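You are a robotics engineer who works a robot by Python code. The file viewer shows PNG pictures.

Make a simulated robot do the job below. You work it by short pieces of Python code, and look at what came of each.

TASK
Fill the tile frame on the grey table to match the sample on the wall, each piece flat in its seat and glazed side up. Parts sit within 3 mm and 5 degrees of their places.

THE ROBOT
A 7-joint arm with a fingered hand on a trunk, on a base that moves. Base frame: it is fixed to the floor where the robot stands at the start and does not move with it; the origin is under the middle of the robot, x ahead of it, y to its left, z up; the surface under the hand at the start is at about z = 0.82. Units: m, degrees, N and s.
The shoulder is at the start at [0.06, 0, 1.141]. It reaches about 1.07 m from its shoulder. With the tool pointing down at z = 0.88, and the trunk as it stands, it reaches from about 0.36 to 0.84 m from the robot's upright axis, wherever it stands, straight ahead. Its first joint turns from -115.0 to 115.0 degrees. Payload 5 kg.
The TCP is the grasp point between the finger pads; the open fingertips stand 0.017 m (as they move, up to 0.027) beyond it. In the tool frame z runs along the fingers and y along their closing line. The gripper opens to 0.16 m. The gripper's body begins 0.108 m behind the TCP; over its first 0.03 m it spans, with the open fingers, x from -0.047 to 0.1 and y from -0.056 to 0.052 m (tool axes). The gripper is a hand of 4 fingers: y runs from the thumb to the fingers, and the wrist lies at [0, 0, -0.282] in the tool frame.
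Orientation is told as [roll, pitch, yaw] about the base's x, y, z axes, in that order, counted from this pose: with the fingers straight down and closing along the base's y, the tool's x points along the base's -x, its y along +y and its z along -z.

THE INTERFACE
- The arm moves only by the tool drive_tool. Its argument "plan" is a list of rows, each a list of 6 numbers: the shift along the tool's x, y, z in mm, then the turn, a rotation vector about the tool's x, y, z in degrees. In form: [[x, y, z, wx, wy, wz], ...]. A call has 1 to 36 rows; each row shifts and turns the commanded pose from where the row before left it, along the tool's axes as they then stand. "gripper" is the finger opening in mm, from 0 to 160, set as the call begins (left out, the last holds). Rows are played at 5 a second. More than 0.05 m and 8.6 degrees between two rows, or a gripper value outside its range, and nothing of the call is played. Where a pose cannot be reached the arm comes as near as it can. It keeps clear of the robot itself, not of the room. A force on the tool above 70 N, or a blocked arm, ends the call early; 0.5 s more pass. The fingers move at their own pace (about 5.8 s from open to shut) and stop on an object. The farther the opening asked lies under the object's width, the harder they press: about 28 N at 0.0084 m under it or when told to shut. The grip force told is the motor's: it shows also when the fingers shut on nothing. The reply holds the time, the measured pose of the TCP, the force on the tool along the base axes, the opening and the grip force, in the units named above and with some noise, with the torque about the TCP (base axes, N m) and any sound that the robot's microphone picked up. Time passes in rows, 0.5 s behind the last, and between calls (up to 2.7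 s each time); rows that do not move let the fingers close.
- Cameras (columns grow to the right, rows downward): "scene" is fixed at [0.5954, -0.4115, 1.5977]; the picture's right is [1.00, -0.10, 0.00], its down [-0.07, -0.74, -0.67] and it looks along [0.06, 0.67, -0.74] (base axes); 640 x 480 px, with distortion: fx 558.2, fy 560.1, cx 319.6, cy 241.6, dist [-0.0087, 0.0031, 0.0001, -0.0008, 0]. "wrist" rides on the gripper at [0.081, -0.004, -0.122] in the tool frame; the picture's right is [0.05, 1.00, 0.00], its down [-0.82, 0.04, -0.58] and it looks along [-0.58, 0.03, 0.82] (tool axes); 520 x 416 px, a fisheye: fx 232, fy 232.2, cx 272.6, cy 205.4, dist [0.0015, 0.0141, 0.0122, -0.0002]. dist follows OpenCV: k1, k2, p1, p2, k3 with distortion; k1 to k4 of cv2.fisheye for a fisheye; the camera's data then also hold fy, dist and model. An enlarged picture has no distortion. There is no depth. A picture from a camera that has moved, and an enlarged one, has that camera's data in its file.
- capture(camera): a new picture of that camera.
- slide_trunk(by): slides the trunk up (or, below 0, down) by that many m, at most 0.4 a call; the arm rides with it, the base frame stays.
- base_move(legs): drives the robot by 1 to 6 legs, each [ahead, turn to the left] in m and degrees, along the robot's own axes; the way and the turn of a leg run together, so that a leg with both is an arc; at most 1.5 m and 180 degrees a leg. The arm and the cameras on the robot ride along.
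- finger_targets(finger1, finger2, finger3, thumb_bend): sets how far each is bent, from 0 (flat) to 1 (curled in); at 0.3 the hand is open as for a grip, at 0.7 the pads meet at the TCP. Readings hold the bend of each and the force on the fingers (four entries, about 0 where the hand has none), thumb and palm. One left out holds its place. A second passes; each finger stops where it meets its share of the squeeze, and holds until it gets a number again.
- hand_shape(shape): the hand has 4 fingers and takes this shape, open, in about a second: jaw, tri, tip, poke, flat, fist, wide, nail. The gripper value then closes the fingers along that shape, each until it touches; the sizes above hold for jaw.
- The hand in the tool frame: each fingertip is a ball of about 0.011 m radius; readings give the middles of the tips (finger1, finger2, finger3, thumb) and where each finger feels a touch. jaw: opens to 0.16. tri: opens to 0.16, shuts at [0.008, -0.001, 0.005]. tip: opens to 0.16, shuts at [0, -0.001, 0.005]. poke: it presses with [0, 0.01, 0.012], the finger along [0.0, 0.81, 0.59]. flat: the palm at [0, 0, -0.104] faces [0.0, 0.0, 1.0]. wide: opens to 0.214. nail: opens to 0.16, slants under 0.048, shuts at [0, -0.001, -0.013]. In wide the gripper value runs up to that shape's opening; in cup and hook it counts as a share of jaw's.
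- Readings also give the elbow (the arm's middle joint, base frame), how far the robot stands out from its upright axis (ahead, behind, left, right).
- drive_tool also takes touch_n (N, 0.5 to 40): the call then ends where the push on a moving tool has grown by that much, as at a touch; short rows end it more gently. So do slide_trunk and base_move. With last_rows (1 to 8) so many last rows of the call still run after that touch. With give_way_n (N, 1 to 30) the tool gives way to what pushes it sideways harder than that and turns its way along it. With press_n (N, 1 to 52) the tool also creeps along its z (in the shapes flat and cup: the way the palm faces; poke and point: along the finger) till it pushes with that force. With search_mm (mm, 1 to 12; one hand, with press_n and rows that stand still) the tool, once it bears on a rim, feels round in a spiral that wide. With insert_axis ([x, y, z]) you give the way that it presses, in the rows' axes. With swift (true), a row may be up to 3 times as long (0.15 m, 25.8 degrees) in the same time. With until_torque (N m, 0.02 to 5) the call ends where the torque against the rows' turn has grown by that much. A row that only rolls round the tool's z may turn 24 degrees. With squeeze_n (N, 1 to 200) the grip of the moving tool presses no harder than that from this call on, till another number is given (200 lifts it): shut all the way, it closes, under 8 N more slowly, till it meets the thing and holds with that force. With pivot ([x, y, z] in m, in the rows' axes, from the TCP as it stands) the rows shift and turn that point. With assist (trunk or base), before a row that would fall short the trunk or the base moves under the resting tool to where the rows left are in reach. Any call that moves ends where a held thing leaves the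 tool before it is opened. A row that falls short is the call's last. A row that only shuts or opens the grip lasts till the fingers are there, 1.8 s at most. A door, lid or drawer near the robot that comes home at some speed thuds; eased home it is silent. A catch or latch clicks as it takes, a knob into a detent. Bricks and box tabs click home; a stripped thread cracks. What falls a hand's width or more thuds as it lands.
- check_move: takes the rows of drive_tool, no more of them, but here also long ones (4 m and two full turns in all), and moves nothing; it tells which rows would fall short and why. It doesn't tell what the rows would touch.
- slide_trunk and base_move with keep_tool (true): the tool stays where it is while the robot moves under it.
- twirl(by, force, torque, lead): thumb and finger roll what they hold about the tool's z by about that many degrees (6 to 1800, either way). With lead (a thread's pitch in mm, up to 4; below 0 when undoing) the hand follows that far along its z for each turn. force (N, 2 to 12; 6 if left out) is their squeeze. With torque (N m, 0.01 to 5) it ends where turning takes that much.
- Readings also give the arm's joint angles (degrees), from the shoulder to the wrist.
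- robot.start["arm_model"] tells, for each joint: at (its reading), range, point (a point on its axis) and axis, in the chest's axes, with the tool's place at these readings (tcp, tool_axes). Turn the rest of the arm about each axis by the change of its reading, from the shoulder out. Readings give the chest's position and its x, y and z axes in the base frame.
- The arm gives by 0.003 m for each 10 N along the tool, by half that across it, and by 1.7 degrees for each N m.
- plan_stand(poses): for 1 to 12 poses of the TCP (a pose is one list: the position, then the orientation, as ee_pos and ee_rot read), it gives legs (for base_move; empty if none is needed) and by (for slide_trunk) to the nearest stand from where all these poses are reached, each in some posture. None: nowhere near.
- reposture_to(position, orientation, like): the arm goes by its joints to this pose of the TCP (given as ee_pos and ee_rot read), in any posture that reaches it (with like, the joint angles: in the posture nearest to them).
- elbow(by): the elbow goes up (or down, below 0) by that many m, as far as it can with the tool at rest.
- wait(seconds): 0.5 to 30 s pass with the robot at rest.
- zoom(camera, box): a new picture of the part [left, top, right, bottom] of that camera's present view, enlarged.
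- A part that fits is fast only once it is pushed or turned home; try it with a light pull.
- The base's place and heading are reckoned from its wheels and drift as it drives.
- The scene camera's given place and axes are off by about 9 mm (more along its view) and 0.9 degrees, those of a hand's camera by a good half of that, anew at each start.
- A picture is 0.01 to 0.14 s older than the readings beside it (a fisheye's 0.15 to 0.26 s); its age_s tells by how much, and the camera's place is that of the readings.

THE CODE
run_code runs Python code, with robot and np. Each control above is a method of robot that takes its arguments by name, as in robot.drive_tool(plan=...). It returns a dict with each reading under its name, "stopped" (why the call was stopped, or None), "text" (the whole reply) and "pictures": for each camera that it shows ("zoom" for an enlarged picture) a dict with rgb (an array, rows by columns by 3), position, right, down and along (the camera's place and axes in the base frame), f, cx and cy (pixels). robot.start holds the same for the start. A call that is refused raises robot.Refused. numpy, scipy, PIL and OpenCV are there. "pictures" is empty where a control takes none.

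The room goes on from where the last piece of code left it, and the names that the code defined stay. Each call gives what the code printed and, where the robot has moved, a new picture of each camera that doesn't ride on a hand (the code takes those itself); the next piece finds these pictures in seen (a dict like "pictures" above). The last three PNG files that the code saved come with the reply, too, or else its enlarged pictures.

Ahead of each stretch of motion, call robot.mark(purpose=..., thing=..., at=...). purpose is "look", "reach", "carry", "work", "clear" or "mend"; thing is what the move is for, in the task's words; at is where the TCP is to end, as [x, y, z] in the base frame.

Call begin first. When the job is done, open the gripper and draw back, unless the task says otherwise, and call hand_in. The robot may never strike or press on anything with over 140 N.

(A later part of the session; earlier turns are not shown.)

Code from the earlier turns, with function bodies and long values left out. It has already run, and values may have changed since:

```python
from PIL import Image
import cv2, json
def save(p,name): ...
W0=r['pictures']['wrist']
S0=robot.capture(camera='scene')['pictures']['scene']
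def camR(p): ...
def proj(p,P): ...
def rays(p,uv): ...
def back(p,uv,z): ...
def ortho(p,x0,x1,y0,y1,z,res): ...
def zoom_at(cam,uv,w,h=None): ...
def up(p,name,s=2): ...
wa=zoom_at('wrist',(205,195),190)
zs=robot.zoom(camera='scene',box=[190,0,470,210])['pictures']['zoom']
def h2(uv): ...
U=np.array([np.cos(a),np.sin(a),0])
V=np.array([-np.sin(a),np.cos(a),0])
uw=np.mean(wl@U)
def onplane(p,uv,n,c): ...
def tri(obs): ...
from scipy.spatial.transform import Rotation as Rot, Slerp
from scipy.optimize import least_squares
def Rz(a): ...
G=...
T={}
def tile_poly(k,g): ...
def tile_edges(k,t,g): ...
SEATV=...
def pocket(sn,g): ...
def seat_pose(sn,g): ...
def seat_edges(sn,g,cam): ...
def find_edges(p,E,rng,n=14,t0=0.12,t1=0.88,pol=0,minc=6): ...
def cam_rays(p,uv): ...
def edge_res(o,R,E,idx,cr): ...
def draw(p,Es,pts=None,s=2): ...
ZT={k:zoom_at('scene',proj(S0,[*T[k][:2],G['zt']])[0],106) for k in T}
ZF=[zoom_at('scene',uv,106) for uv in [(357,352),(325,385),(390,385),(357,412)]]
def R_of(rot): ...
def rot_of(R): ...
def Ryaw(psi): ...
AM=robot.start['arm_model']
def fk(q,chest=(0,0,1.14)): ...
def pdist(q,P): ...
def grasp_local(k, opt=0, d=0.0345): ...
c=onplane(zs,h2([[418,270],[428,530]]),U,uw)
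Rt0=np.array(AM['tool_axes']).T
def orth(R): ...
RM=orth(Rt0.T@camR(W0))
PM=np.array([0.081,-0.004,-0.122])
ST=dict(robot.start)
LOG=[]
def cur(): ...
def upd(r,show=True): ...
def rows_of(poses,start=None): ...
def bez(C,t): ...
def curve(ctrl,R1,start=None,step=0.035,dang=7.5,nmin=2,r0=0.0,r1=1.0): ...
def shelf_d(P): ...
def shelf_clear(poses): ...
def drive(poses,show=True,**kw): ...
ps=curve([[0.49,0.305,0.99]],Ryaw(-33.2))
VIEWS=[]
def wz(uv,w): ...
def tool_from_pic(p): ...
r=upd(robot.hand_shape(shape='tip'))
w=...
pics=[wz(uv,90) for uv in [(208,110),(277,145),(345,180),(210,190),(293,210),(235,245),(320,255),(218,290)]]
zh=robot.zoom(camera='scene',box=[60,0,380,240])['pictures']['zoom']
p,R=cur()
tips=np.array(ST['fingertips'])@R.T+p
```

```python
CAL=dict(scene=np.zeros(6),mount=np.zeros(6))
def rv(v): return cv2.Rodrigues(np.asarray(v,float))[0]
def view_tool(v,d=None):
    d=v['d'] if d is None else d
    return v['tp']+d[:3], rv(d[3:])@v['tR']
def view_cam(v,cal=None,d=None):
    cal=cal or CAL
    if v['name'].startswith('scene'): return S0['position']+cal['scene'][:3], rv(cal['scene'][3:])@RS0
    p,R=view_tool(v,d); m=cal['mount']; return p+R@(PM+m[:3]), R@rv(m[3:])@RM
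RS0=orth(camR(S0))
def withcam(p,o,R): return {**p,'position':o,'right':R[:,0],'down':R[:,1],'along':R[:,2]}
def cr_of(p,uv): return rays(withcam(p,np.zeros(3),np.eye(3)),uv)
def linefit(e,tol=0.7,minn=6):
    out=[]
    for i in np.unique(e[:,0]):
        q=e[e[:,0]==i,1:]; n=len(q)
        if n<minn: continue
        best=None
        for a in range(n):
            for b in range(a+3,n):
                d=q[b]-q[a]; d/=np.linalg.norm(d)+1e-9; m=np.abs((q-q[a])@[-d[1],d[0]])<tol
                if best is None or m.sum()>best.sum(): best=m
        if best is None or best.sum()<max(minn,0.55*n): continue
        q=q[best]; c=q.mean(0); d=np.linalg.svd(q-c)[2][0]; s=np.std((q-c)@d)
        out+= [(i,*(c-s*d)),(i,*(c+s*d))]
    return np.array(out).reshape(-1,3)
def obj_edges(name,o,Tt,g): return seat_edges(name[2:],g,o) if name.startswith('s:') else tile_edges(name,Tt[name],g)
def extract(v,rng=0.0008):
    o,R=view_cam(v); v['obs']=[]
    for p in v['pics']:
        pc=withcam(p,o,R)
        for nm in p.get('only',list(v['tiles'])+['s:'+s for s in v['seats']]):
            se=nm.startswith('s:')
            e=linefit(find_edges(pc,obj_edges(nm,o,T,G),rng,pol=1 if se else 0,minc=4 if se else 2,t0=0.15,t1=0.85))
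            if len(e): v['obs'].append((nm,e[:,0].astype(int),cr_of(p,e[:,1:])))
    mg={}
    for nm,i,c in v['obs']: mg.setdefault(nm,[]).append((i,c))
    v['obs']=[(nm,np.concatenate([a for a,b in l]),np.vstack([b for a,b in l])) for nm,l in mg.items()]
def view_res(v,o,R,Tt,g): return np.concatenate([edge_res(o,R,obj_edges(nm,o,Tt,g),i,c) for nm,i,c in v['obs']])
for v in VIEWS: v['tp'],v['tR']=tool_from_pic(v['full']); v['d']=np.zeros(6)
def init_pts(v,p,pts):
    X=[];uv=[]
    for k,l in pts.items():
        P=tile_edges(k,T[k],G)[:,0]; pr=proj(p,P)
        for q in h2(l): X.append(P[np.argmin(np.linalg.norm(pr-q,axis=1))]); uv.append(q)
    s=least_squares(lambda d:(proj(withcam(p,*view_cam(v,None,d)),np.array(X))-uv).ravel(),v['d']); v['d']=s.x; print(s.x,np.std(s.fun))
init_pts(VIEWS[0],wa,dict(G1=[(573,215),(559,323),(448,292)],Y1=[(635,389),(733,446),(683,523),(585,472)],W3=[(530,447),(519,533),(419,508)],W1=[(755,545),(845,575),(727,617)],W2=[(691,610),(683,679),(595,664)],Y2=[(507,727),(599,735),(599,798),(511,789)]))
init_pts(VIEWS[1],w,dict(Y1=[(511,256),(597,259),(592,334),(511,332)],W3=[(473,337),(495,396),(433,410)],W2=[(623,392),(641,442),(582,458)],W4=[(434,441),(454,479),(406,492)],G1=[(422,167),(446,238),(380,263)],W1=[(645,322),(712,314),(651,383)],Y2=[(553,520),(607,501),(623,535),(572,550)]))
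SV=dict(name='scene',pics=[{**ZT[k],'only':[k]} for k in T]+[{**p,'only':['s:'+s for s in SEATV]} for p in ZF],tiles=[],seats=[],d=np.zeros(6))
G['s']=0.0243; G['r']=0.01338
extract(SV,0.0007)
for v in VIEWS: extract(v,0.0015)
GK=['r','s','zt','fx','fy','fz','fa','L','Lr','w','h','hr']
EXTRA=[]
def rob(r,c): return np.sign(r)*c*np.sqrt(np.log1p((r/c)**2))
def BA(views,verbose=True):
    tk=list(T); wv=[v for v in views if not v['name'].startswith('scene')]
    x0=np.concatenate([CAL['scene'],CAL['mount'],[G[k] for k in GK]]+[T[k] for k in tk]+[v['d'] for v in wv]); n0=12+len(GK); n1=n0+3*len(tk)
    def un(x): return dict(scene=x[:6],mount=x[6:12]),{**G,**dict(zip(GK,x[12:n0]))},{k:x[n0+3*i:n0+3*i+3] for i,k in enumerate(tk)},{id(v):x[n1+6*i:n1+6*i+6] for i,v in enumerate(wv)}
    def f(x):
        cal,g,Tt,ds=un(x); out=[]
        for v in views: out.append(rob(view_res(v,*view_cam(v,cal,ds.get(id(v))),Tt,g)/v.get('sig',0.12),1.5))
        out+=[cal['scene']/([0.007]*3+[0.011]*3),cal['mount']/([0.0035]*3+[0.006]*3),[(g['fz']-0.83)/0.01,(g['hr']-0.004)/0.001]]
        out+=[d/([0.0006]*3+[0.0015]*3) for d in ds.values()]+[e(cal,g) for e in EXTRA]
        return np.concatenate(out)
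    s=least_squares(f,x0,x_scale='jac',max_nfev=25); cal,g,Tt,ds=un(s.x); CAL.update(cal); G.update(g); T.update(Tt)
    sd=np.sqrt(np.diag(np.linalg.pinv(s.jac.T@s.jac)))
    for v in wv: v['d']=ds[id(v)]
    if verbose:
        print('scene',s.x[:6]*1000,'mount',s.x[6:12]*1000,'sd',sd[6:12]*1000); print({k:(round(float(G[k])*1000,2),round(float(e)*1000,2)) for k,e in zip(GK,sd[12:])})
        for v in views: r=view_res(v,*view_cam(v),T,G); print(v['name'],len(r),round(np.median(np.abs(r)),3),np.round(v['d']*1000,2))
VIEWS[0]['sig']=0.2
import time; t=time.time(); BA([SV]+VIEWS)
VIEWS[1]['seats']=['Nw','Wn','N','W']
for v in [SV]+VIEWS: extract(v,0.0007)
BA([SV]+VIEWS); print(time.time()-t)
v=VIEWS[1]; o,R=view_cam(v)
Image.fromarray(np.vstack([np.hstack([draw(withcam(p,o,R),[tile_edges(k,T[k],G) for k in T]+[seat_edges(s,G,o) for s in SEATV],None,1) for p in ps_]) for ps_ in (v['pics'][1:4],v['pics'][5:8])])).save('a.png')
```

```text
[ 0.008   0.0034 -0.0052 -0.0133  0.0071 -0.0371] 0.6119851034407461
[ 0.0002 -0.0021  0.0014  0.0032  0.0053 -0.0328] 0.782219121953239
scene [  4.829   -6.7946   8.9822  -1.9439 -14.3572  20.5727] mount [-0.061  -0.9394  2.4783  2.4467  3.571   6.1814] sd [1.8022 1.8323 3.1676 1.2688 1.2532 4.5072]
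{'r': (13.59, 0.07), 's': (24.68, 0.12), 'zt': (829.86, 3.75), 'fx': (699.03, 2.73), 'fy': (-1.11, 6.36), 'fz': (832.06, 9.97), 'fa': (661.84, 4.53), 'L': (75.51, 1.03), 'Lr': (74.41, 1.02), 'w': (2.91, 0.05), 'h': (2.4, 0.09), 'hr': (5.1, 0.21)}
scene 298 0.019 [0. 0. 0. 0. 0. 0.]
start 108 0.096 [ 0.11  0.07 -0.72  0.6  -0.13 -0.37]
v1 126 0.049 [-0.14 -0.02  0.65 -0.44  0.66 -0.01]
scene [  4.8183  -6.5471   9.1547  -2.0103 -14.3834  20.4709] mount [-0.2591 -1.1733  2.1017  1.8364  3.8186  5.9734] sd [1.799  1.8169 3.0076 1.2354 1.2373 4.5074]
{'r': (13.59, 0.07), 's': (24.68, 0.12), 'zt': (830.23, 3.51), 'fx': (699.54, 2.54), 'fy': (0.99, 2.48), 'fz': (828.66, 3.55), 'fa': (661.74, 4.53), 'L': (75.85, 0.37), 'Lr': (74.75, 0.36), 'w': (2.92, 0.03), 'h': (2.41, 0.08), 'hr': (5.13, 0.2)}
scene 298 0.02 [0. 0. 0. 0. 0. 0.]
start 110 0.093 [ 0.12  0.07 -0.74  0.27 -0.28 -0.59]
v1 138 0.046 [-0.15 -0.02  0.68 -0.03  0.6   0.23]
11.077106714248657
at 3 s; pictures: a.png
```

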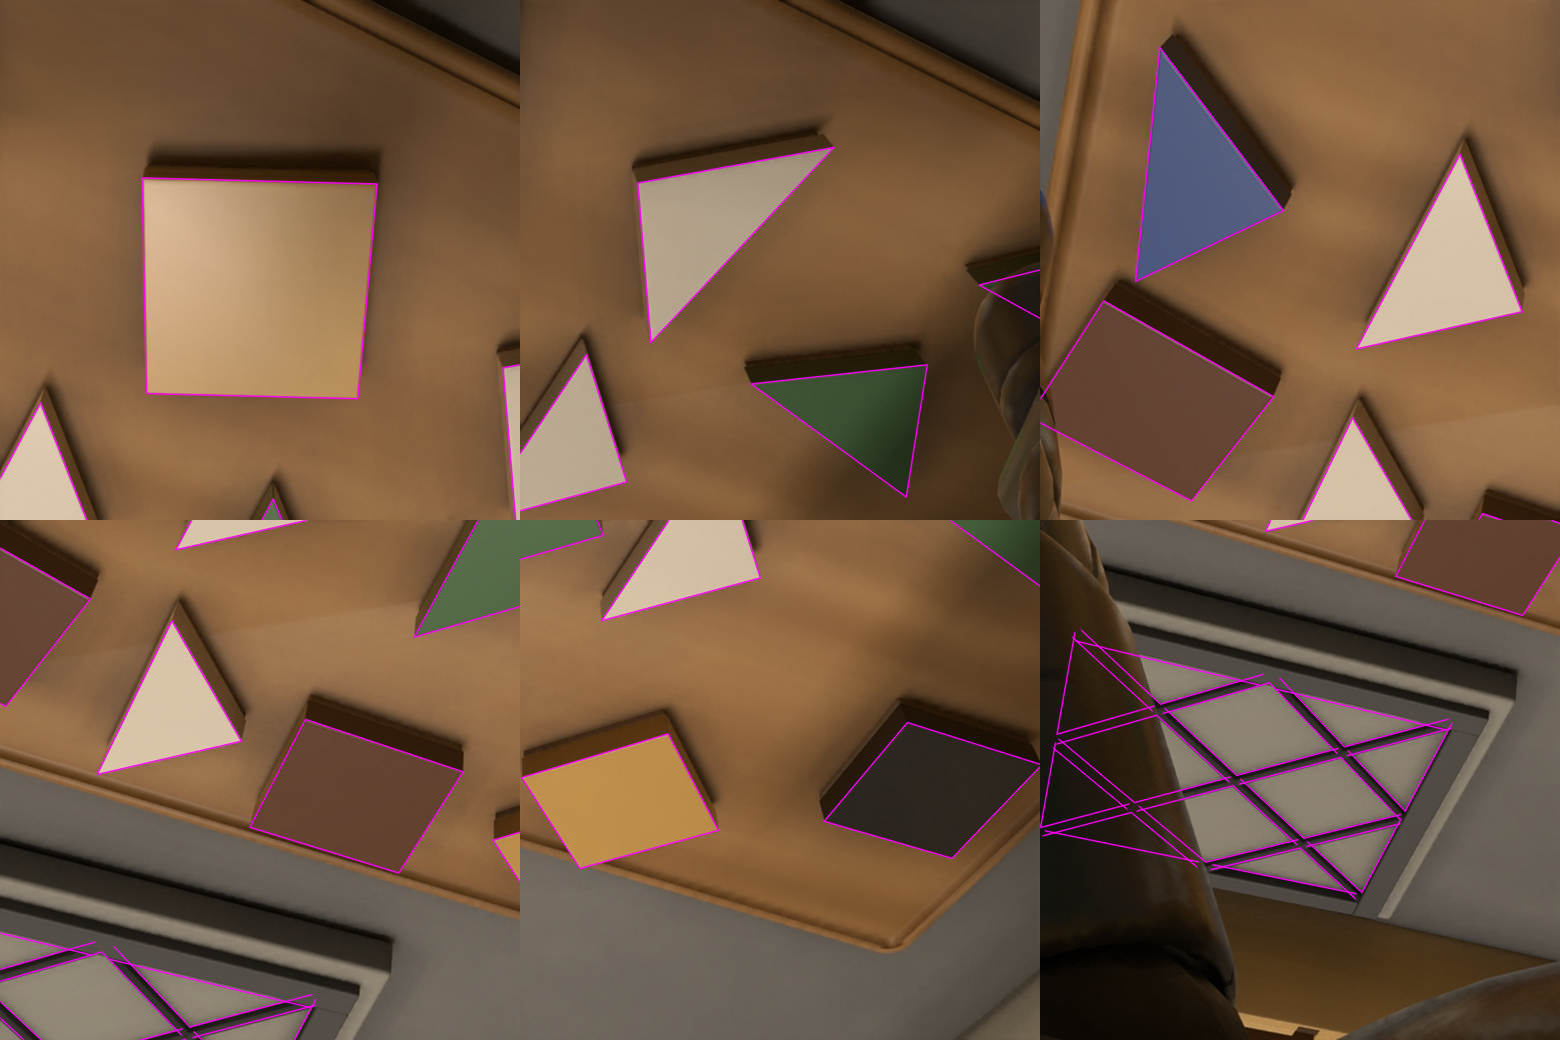

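```python
def circ(p,C,rad=0.011):
    d=C-p['position']; D=np.linalg.norm(d); d/=D; a=np.cross(d,[0,0,1.]); a/=np.linalg.norm(a); b=np.cross(d,a); t=np.linspace(0,2*np.pi,25)
    P=C+rad*D/np.sqrt(D*D-rad*rad)*(np.cos(t)[:,None]*a+np.sin(t)[:,None]*b); return np.stack([P[:-1],P[1:]],1)
def scam(p): return withcam(p,*view_cam(SV))
def sz(P,w=106): 
    uv=proj(scam(S0),P)[0]; return zoom_at('scene',(np.clip(uv[0],w/2,640-w/2),np.clip(uv[1],w*.375,480-w*.375)),w)
print(T['Y1'],np.degrees(T['Y1'][2])-90)
psi=np.degrees(T['Y1'][2])-90; Rg=Ryaw(psi)
r=drive(curve([np.array([*T['Y1'][:2],0.868])-Rg@[0,-0.0012,0]],Rg,nmin=13),gripper=62); print(r['text'])
def newview(name,Ps,tiles=(),seats=(),w=130):
    f=robot.capture(camera='wrist')['pictures']['wrist']; v=dict(name=name,full=f,tiles=list(tiles),seats=list(seats),d=np.zeros(6),st={k:x for k,x in ST.items() if k!='pictures'}); v['tp'],v['tR']=tool_from_pic(f)
    fc=withcam(f,*view_cam(v)); v['pics']=[wz(proj(fc,P)[0],w) for P in Ps]; return v
v=newview('v2',[[*T[k][:2],G['zt']] for k in('Y1','G4','W2','W3','G1')],['Y1','G4','W2','W3','G1'])
print(v['tp'],rot_of(v['tR']),fk(ST['joint angles'],ST['chest position'])[0])
o,R=view_cam(v); tips=np.array(ST['fingertips'])@v['tR'].T+v['tp']
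pc=withcam(v['full'],o,R); Image.fromarray(draw(pc,[tile_edges(k,T[k],G) for k in T]+[circ(pc,c) for c in tips])).save('a.png')
pc=withcam(wz(proj(pc,v['tp'])[0],180),o,R); Image.fromarray(draw(pc,[tile_edges(k,T[k],G) for k in T]+[circ(pc,c) for c in tips])).save('b.png')
pc=scam(sz(v['tp'])); Image.fromarray(draw(pc,[circ(pc,c) for c in tips])).save('c.png')
```

```text
[0.5069 0.2967 1.0182] -31.66217047235117
{'t': 6.3, 'stopped': None, 'ee_pos': [0.5075, 0.2977, 0.8697], 'ee_rot': [0.2, -0.1, -32.0], 'wrist_force': [-0.8, 0.1, 0.3], 'opening': 0.0623, 'finger_force': 0.1, 'finger forces': [0.0, 0.0, 0.1, 0.0, 0.0, 0.0], 'joint angles': [-23.3, 36.5, 12.9, 105.3, -24.0, 45.7, -26.7]}
t: 6.3
ee_pos: [0.5075, 0.2977, 0.8697]
ee_rot: [0.2, -0.1, -32.0]
wrist_force: [-0.8, 0.1, 0.3]
wrist_torque: [0.01, 0.0, -0.03]
opening: 0.0623
finger_force: 0.1
shape: tip
bend: [0.02, 0.55, 0.01, 0.54]
finger forces: [0.0, 0.0, 0.1, 0.0, 0.0, 0.0]
fingertips: [[0.0307, 0.1224, -0.0134], [-0.0012, 0.042, 0.006], [-0.0299, 0.1256, -0.015], [0.0005, -0.0442, 0.0048]]
joint angles: [-23.3, 36.5, 12.9, 105.3, -24.0, 45.7, -26.7]
elbow: [0.2973, 0.1088, 1.4277]
joints allow a turn about the tool's z of: [290.0, -170.0]
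trunk travel left (down, up): [-0.75, 0.24]
robot x, y, heading: [0.0015, 0.0028, 0.1]
stands out: [0.616, 0.302, 0.436, 0.345]
chest position: [-0.0003, -0.0003, 1.1399]
chest axes: [[1.0, 0.0, 0.0001], [0.0, 1.0, -0.0001], [-0.0001, 0.0001, 1.0]]
[0.506  0.2976 0.8687] [  0.3058   0.0368 -31.9906] [0.5071 0.2969 0.8677]
at 6 s; pictures: scene, a.png, b.png, c.png
```

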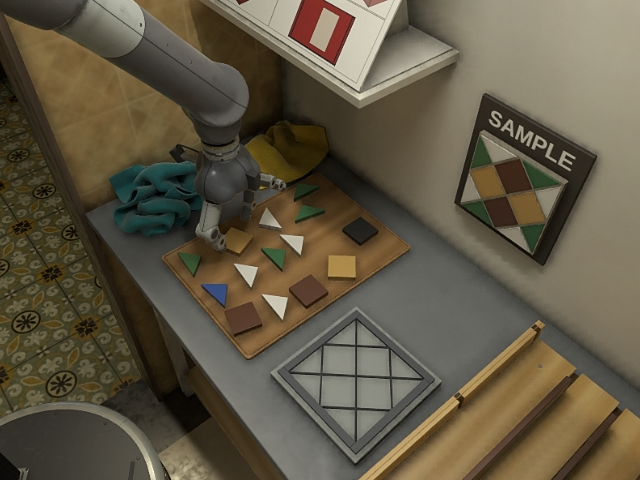

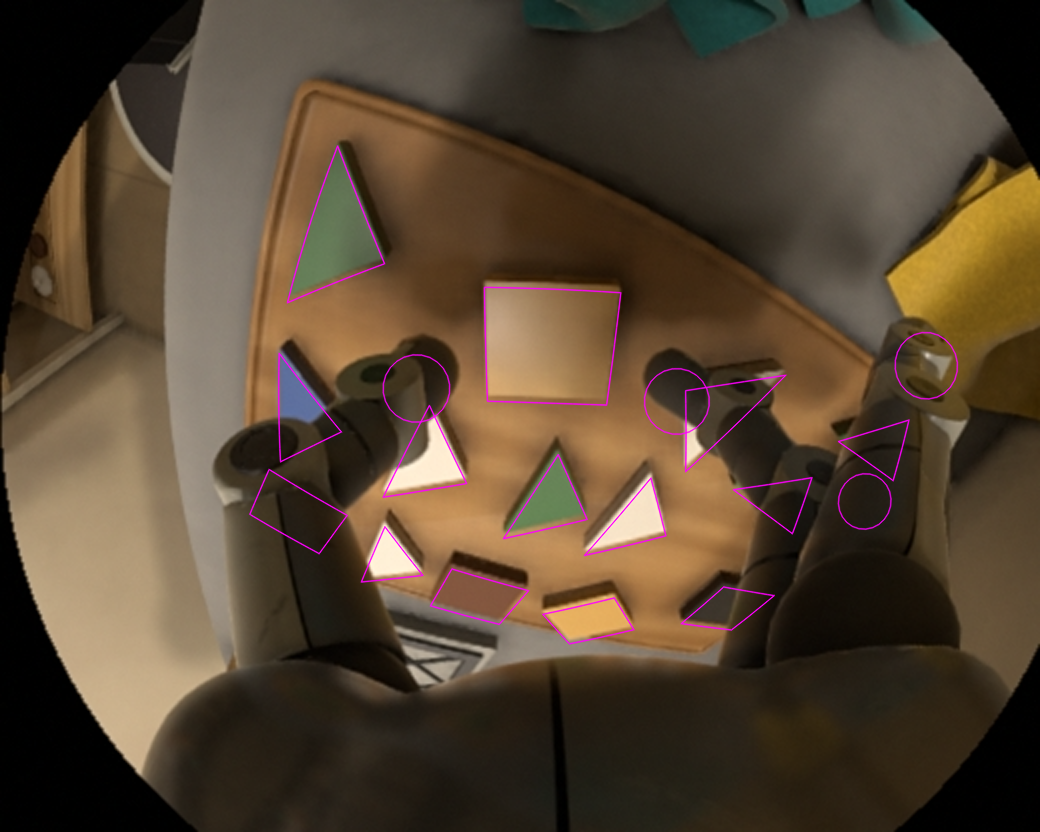

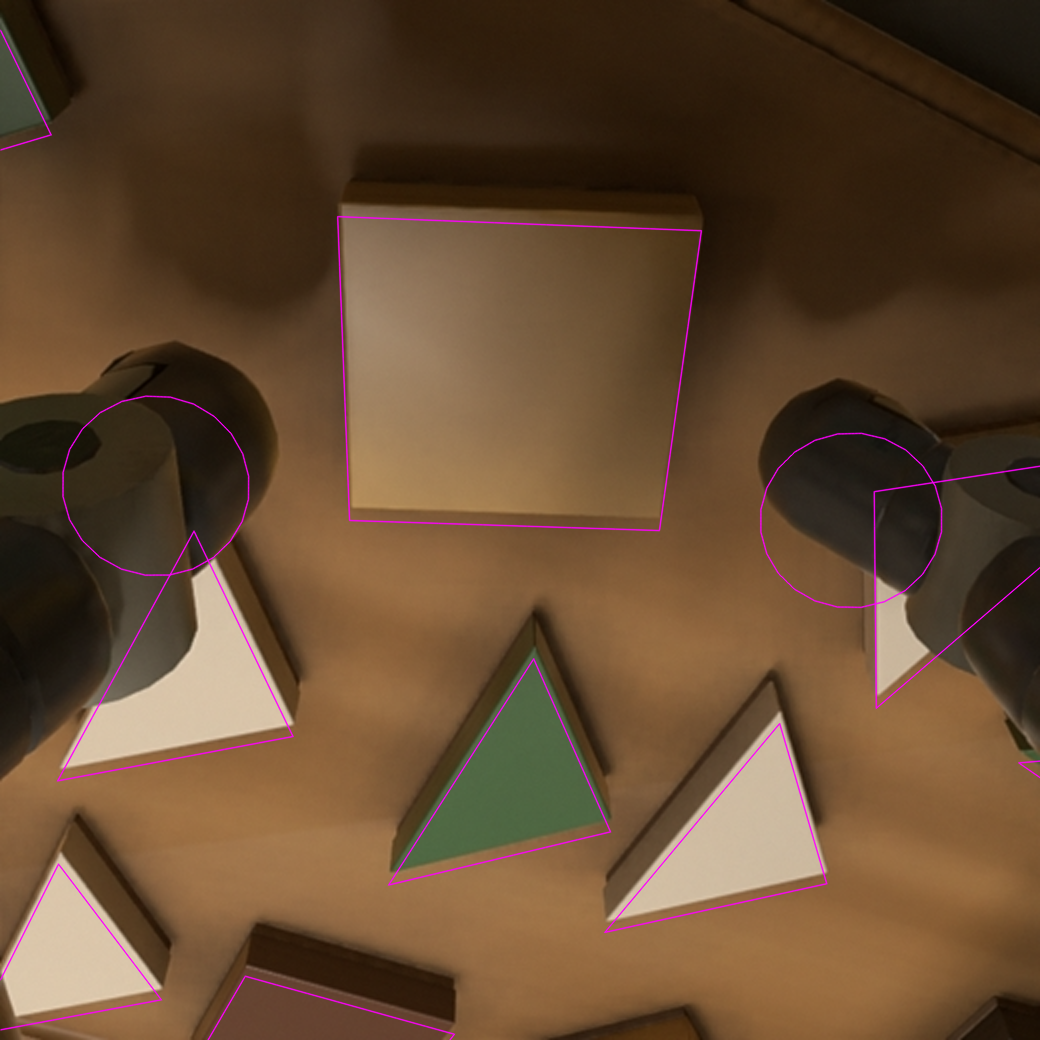

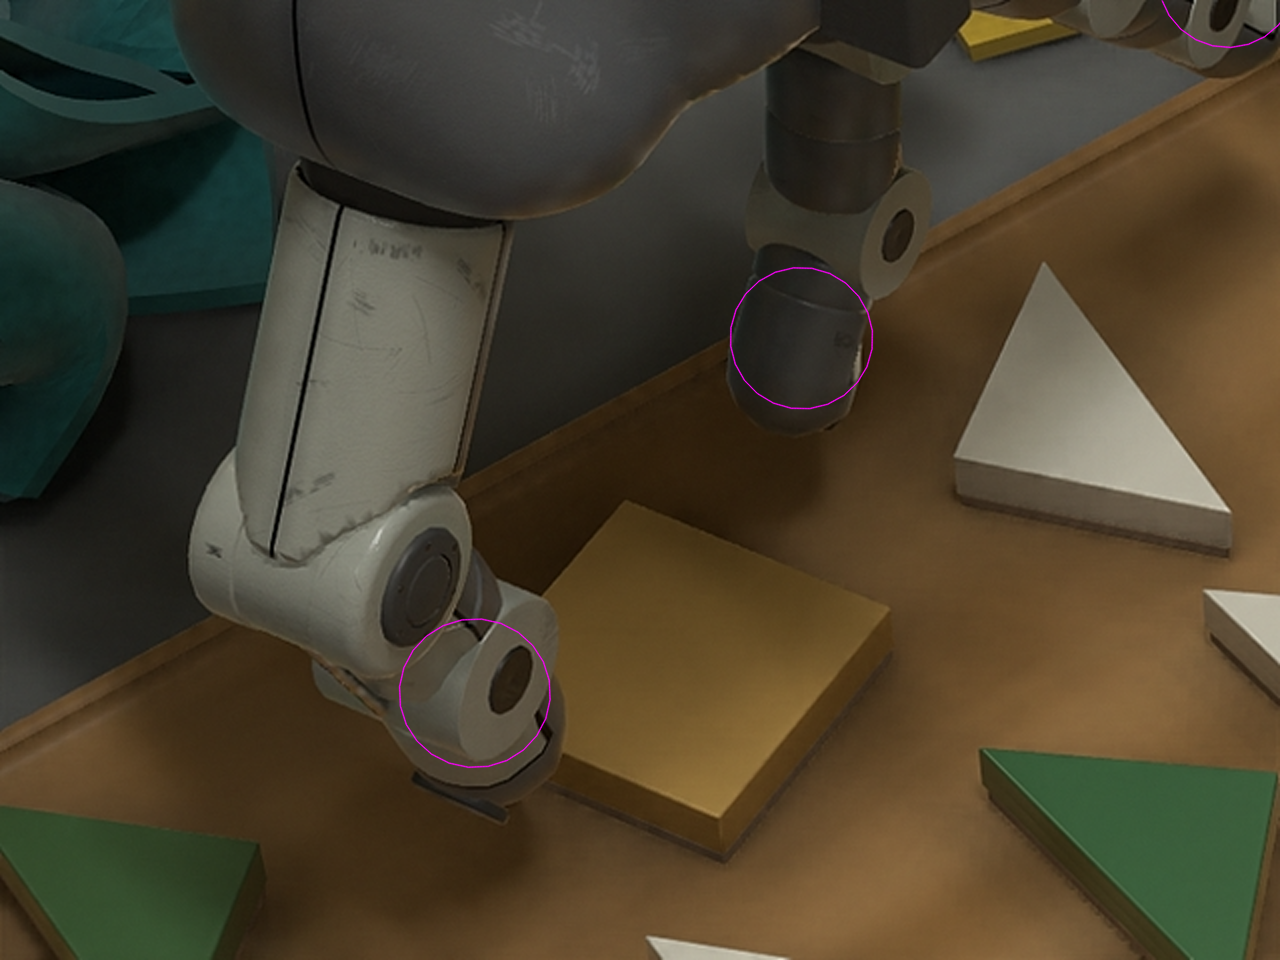

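```python
def fkpose(st=None):
    st=st or ST; p,R,_=fk(st['joint angles'],(0,0,0)); C=orth(np.array(st['chest axes']).T); return C@p+st['chest position'],orth(C@R)
def bestpose(st,pic=None):
    p,R=fkpose(st); ps=[p,np.array(st['ee_pos'])]; ws=[4,1]
    if pic is not None: ps.append(tool_from_pic(pic)[0]); ws.append(1)
    return np.average(ps,0,ws),R
VIEWS[0]['st']=robot.start; VIEWS[1]['st']=LOG[1]; VIEWS.append(v)
for x in VIEWS:
    old=view_tool(x); x['tp'],x['tR']=bestpose(x['st'],x['full']); x['d']=np.r_[old[0]-x['tp'],Rot.from_matrix(old[1]@x['tR'].T).as_rotvec()]; print(x['tp'],rot_of(x['tR']))
def locate(v,rngs=(0.003,0.0012,0.0006),show=True):
    for rng in rngs:
        extract(v,rng)
        f=lambda d: np.r_[rob(view_res(v,*view_cam(v,None,d),T,G)/(rng*200),1.5),d/([0.0007]*3+[0.002]*3)]
        v['d']=least_squares(f,v['d'],x_scale=1e-3).x
    r=view_res(v,*view_cam(v),T,G)
    if show: print('locate',v['name'],len(r),'med',round(np.median(np.abs(r)),3),'out',int((np.abs(r)>0.3).sum()),np.round(v['d']*1000,2))
v['d'][:3]+=v['tR']@[-0.002,0,0]; locate(v)
wb2=wz(proj(withcam(v['full'],*view_cam(v,None,np.zeros(6))),v['tp'])[0],180); sc2=pc
tipl=np.array([[0,0.042,0.006],[0,-0.0442,0.0044]])
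def ex_tips(cal,g,v=v,wb2=wb2,sc2=sc2):
    p,R=view_tool(v,np.zeros(6)); X=tipl@R.T+p
    a=(proj(withcam(wb2,*view_cam(v,cal,np.zeros(6))),X)-h2([(835,460),(188,440)]))/wb2['f']*0.16
    b=(proj(withcam(sc2,*view_cam(SV,cal)),X)-h2([(793,366),(478,725)]))/sc2['f']*1.0
    return np.r_[a.ravel(),b.ravel()]/0.0012
EXTRA[:]=[ex_tips]; BA([SV]+VIEWS); print(ex_tips(CAL,G)*1.2)
o,R=view_cam(v); tp,tR=view_tool(v); tips=np.vstack([tipl,np.array(ST['fingertips'])[[0,2]]])@tR.T+tp
pc=withcam(v['full'],o,R); Image.fromarray(draw(pc,[tile_edges(k,T[k],G) for k in T]+[circ(pc,c) for c in tips])).save('a.png')
pc=withcam(wb2,o,R); Image.fromarray(draw(pc,[tile_edges(k,T[k],G) for k in T]+[circ(pc,c) for c in tips])).save('b.png')
pc=scam(sc2); Image.fromarray(draw(pc,[circ(pc,c) for c in tips]+[tile_edges(k,T[k],{**G,'zt':G['zt']-0.012}) for k in T])).save('c.png')
print((np.array([*T['Y1'][:2],G['zt']])-tp)@tR)
```

```text
[0.362  0.4068 1.1181] [-0.0018  0.0362  0.0123]
[0.4904 0.3051 0.9681] [ -0.2052   0.0169 -32.8585]
[0.507  0.2971 0.8682] [  0.2075  -0.0941 -32.071 ]
locate v2 60 med 0.071 out 2 [ 0.14 -0.34  1.69 -0.07 -0.87  0.16]
scene [  4.5325  -7.4066  15.3407  -1.7287 -14.5193  18.3498] mount [-2.4056 -1.6239 -5.9582  1.4524  3.2966  8.6637] sd [0.721  0.7068 1.0722 1.0913 1.0651 3.3741]
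{'r': (13.58, 0.04), 's': (24.65, 0.07), 'zt': (837.11, 1.05), 'fx': (700.19, 1.29), 'fy': (-0.08, 1.35), 'fz': (835.42, 1.24), 'fa': (659.65, 3.39), 'L': (75.81, 0.21), 'Lr': (74.71, 0.21), 'w': (2.92, 0.03), 'h': (2.41, 0.08), 'hr': (5.12, 0.2)}
scene 298 0.022 [0. 0. 0. 0. 0. 0.]
start 110 0.09 [ 0.15 -0.17 -0.5  -0.23 -0.03 -0.42]
v1 138 0.047 [ 0.03 -0.18  0.02  0.25  0.7  -1.19]
v2 60 0.064 [-0.01  0.45  0.38  0.1  -0.49  1.09]
[ 1.2995  0.3779 -1.7419  0.3954  0.434   0.0963  0.3244 -0.3411]
[-0.0019 -0.0008  0.0315]
at 6 s; pictures: a.png, b.png, c.png
```

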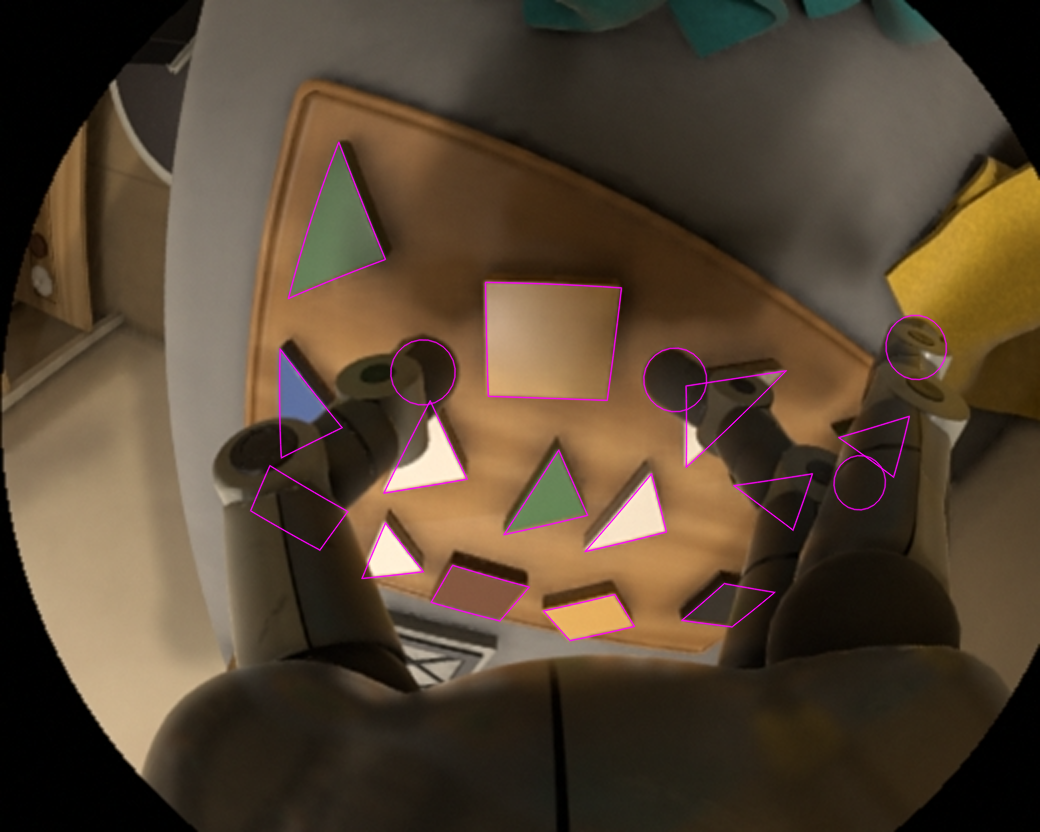

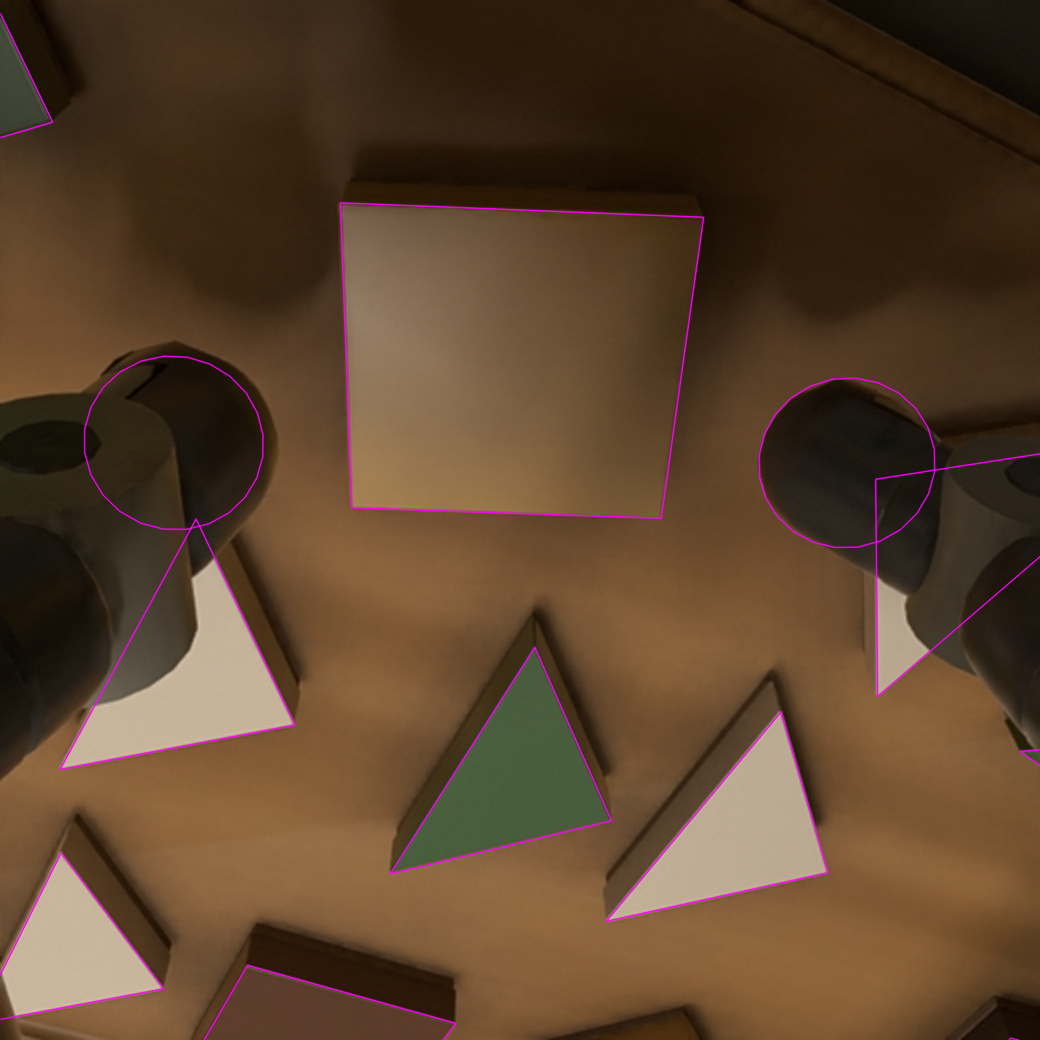

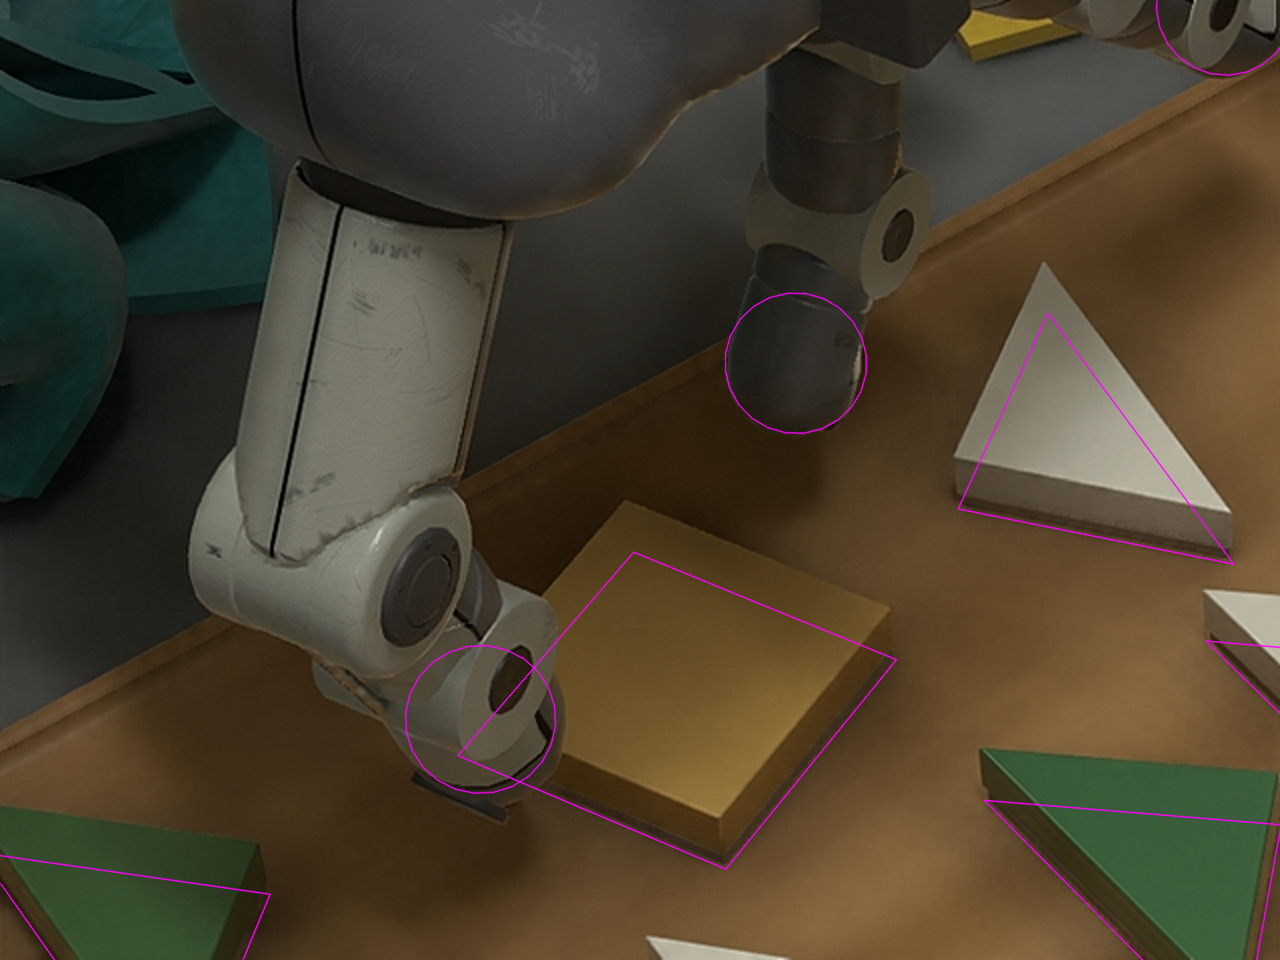

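```python
def cur(): return bestpose(ST)
def drive(poses,show=True,start=None,**kw): return upd(robot.drive_tool(plan=rows_of(poses,start),**kw),show)
tp,tR=view_tool(v); Rg=Ryaw(np.degrees(T['Y1'][2])-90)
ps=[(np.array([*T['Y1'][:2],z]),Rg) for z in [0.863,0.858,0.853,0.849,0.847,0.846,0.845,0.844,0.843,0.842,0.841]]
r=drive(ps,start=(tp,tR),touch_n=2); print(r['text']); print(fkpose()[0])
v3=newview('v3',[[*T[k][:2],G['zt']] for k in('Y1','G4','W2','W3','G1')],['Y1','G4','W2','W3','G1']); v3['tp'],v3['tR']=bestpose(ST,v3['full']); locate(v3); print(view_tool(v3)[0])
pc=withcam(v3['full'],*view_cam(v3)); Image.fromarray(draw(pc,[tile_edges(k,T[k],G) for k in T])).save('a.png')
up(sz(v3['tp']),'b.png')
```

```text
{'t': 8.8, 'stopped': "stopped in row 10: the force on the tool changed by as much as was asked; the commanded pose now lies on the row's line, as far along as the tool got", 'ee_pos': [0.5086, 0.2964, 0.8445], 'ee_rot': [0.4, -0.1, -32.0], 'wrist_force': [0.1, -0.7, 0.6], 'opening': 0.0622, 'finger_force': 0.1, 'finger forces': [0.1, 0.4, 0.0, 0.0, 0.1, 0.1], 'joint angles': [-23.6, 39.1, 12.3, 105.3, -24.0, 42.6, -25.5]}
t: 8.8
ee_pos: [0.5086, 0.2964, 0.8445]
ee_rot: [0.4, -0.1, -32.0]
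wrist_force: [0.1, -0.7, 0.6]
wrist_torque: [0.0, -0.01, 0.0]
opening: 0.0622
finger_force: 0.1
shape: tip
bend: [0.02, 0.55, 0.01, 0.54]
finger forces: [0.1, 0.4, 0.0, 0.0, 0.1, 0.1]
fingertips: [[0.0307, 0.1224, -0.0134], [-0.0012, 0.042, 0.006], [-0.0299, 0.1256, -0.015], [0.0005, -0.0442, 0.0048]]
touch: [-, [0.0019, 0.042, 0.019], -, -]
joint angles: [-23.6, 39.1, 12.3, 105.3, -24.0, 42.6, -25.5]
elbow: [0.3097, 0.1199, 1.4185]
joints allow a turn about the tool's z of: [290.0, -170.0]
trunk travel left (down, up): [-0.75, 0.24]
robot x, y, heading: [0.0015, 0.0028, 0.1]
stands out: [0.617, 0.302, 0.434, 0.345]
chest position: [-0.0002, -0.0003, 1.1399]
chest axes: [[1.0, 0.0, 0.0], [0.0, 1.0, -0.0001], [0.0, 0.0001, 1.0]]
stopped in row 10: the force on the tool changed by as much as was asked; the commanded pose now lies on the row's line, as far along as the tool got
[0.5082 0.2957 0.8431]
locate v3 62 med 0.057 out 0 [ 0.05 -0.02 -0.03 -0.26 -1.88 -0.01]
[0.5082 0.2955 0.8438]
at 9 s; pictures: scene, a.png, b.png
```

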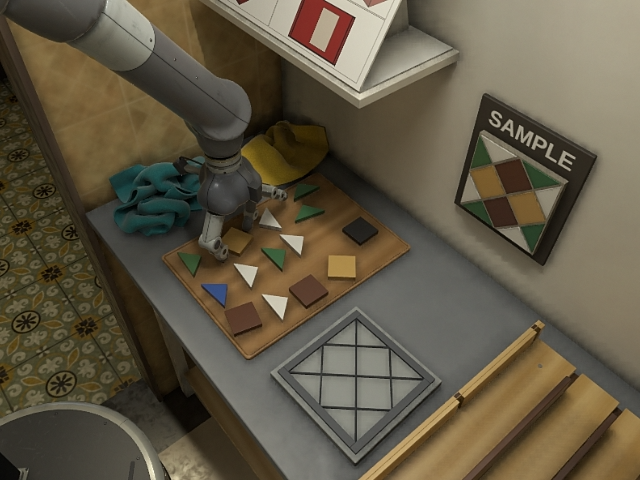

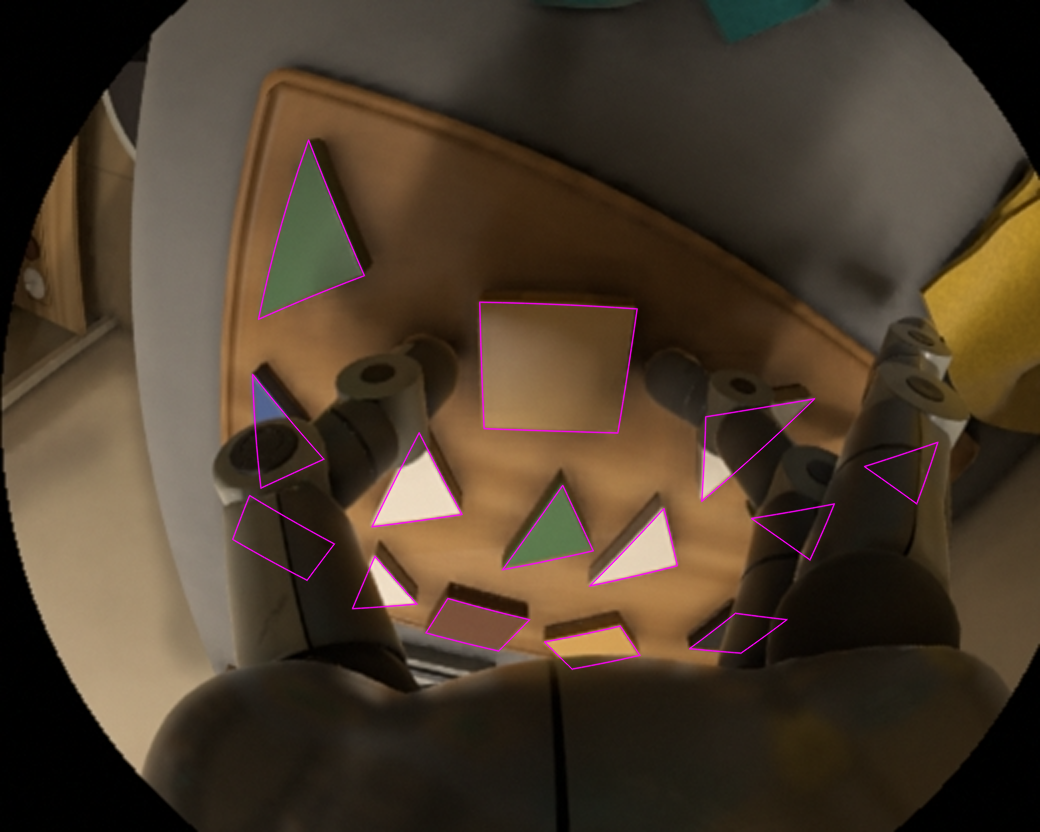

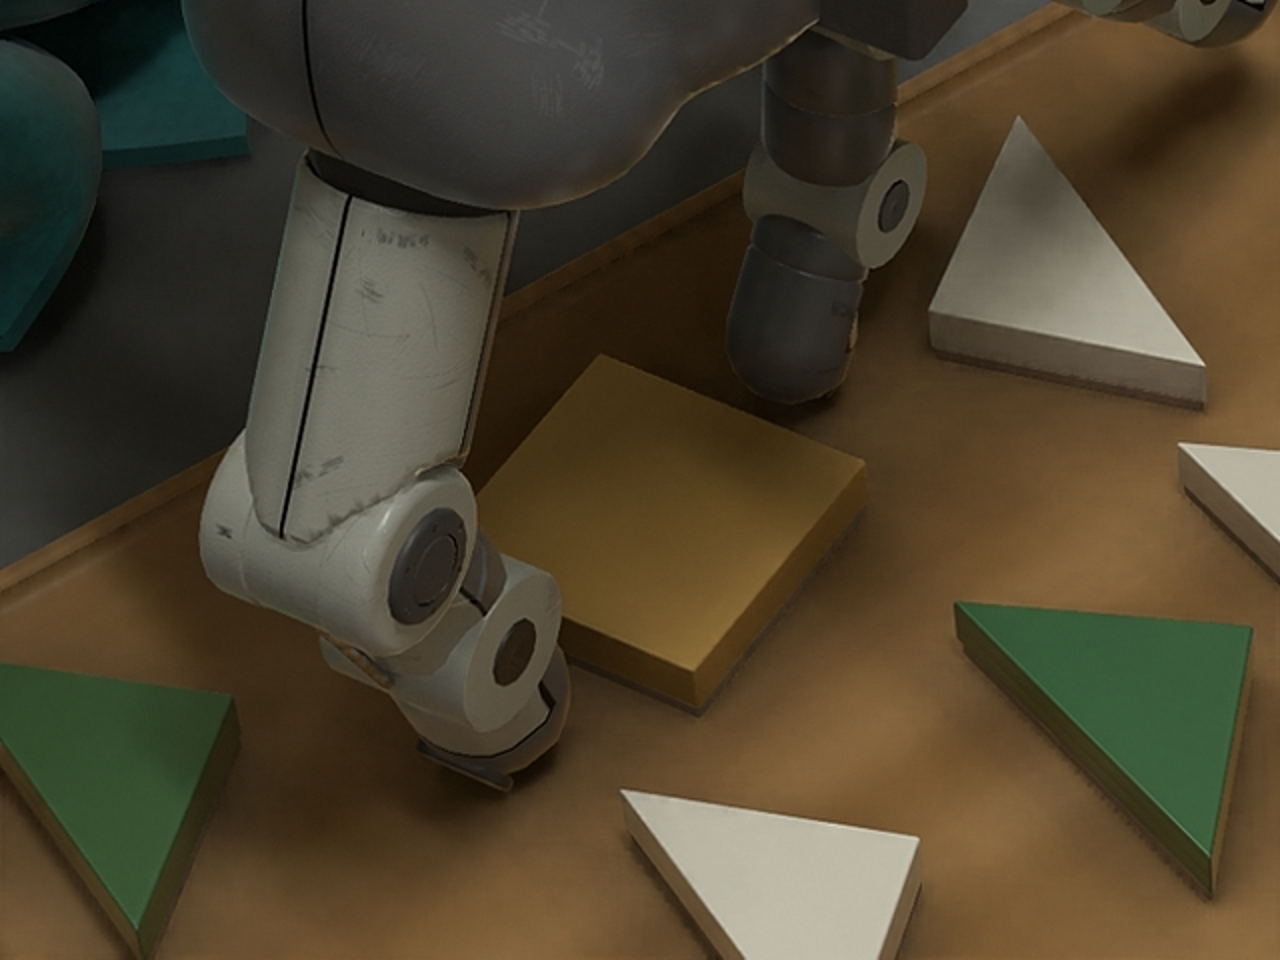

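```python
VIEWS.append(v3); ZTOUCH=0.8438
r=upd(robot.drive_tool(plan=[[0,0,-2,0,0,0]]+[[0]*6]*4,gripper=0,squeeze_n=5)); print(r['text'])
def newview(name,Ps,tiles=(),seats=(),w=130):
    f=robot.capture(camera='wrist')['pictures']['wrist']; v=dict(name=name,full=f,tiles=list(tiles),seats=list(seats),d=np.zeros(6),st={k:x for k,x in ST.items() if k!='pictures'}); v['tp'],v['tR']=bestpose(ST,f)
    fc=withcam(f,*view_cam(v)); v['pics']=[wz(proj(fc,P)[0],w) for P in Ps]; return v
def toolcam(p): m=CAL['mount']; return withcam(p,PM+m[:3],rv(m[3:])@RM)
def held_edges(k,H):
    P=tile_poly(k,G)@H[1].T+H[0]; return np.stack([P,np.roll(P,-1,0)],1)
def fit_held(k,H,rngs=(0.003,0.001,0.0005),sz_=0.0003,st_=0.006,pic=None,name=None):
    # pose of the tile's top face in the tool frame; height and tilt are tied to H
    p=toolcam(pic or wz(proj(toolcam(W0),H[0])[0],120)); x=np.zeros(6)
    mk=lambda x:(H[0]+H[1]@x[:3],H[1]@rv(x[3:]))
    for rng in rngs:
        raw=find_edges(p,held_edges(k,mk(x)),rng,n=24,t0=0.06,t1=0.94,minc=1.5); e=linefit(raw,minn=6); idx=e[:,0].astype(int); cr=cr_of(p,e[:,1:])
        f=lambda x: np.r_[edge_res(p['position'],camR(p),held_edges(k,mk(x)),idx,cr)/0.06,x/[0.004,0.004,sz_,st_,st_,0.1]]
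        s=least_squares(f,x,x_scale=1e-3); x=s.x
    print('held',k,'edges',np.unique(idx),'res',np.round(s.fun[:-6]*0.06,2),'d mm',np.round(x[:3]*1000,2),'deg',np.round(np.degrees(x[3:]),2))
    if name: Image.fromarray(draw(p,[held_edges(k,mk(x))],raw)).save(name)
    return mk(x),p
def rel(v,t,z): p,R=view_tool(v); return R.T@(np.array([t[0],t[1],z])-p),R.T@Rz(t[2])
v4=newview('v4',[[*T[k][:2],G['zt']] for k in('G4','W2','W3','G1')],['G4','W2','W3','G1']); locate(v4); print(view_tool(v4)[0])
H,hp=fit_held('Y1',rel(v4,T['Y1'],G['zt']),name='a.png'); print(H)
```

```text
{'t': 10.3, 'stopped': None, 'ee_pos': [0.5076, 0.2964, 0.8457], 'ee_rot': [0.3, -0.1, -32.0], 'wrist_force': [-0.1, -0.9, 0.6], 'opening': 0.0445, 'finger_force': 5.0, 'finger forces': [0.0, 4.5, 0.0, 0.0, 4.6, 0.0], 'joint angles': [-23.6, 38.9, 12.4, 105.2, -24.0, 42.9, -25.6]}
t: 10.3
ee_pos: [0.5076, 0.2964, 0.8457]
ee_rot: [0.3, -0.1, -32.0]
wrist_force: [-0.1, -0.9, 0.6]
mean force: [-0.31, 0.04, 0.13]
wrist_torque: [-0.02, 0.03, 0.02]
opening: 0.0445
finger_force: 5.0
shape: tip
bend: [0.1, 0.59, 0.1, 0.59]
finger forces: [0.0, 4.5, 0.0, 0.0, 4.6, 0.0]
fingertips: [[0.0304, 0.1158, -0.0069], [0.0001, 0.0332, 0.0054], [-0.0296, 0.1152, -0.0068], [0.0005, -0.0342, 0.0043]]
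touch: [-, [-0.0003, 0.0233, 0.0078], -, [0.0004, -0.0252, 0.0078]]
joint angles: [-23.6, 38.9, 12.4, 105.2, -24.0, 42.9, -25.6]
elbow: [0.3086, 0.118, 1.4176]
joints allow a turn about the tool's z of: [290.0, -170.0]
trunk travel left (down, up): [-0.75, 0.24]
robot x, y, heading: [0.0015, 0.0028, 0.1]
stands out: [0.612, 0.302, 0.428, 0.345]
chest position: [-0.0002, -0.0003, 1.1399]
chest axes: [[1.0, 0.0, 0.0], [0.0, 1.0, -0.0001], [0.0, 0.0001, 1.0]]
locate v4 44 med 0.066 out 0 [-0.07 -0.65 -0.3  -1.49 -0.4  -1.36]
[0.5083 0.2958 0.8454]
held Y1 edges [0 1 2 3] res [-0.24  0.15  0.06  0.02 -0.25  0.17  0.02  0.08] d mm [-0.56  0.17  0.16] deg [-0.08 -0.11 -0.06]
(array([ 0.0003, -0.0005,  0.0081]), array([[ 0.0008,  1.    , -0.0014],
       [ 1.    , -0.0008,  0.0026],
       [ 0.0026, -0.0014, -1.    ]]))
at 10 s; pictures: scene, a.png
```

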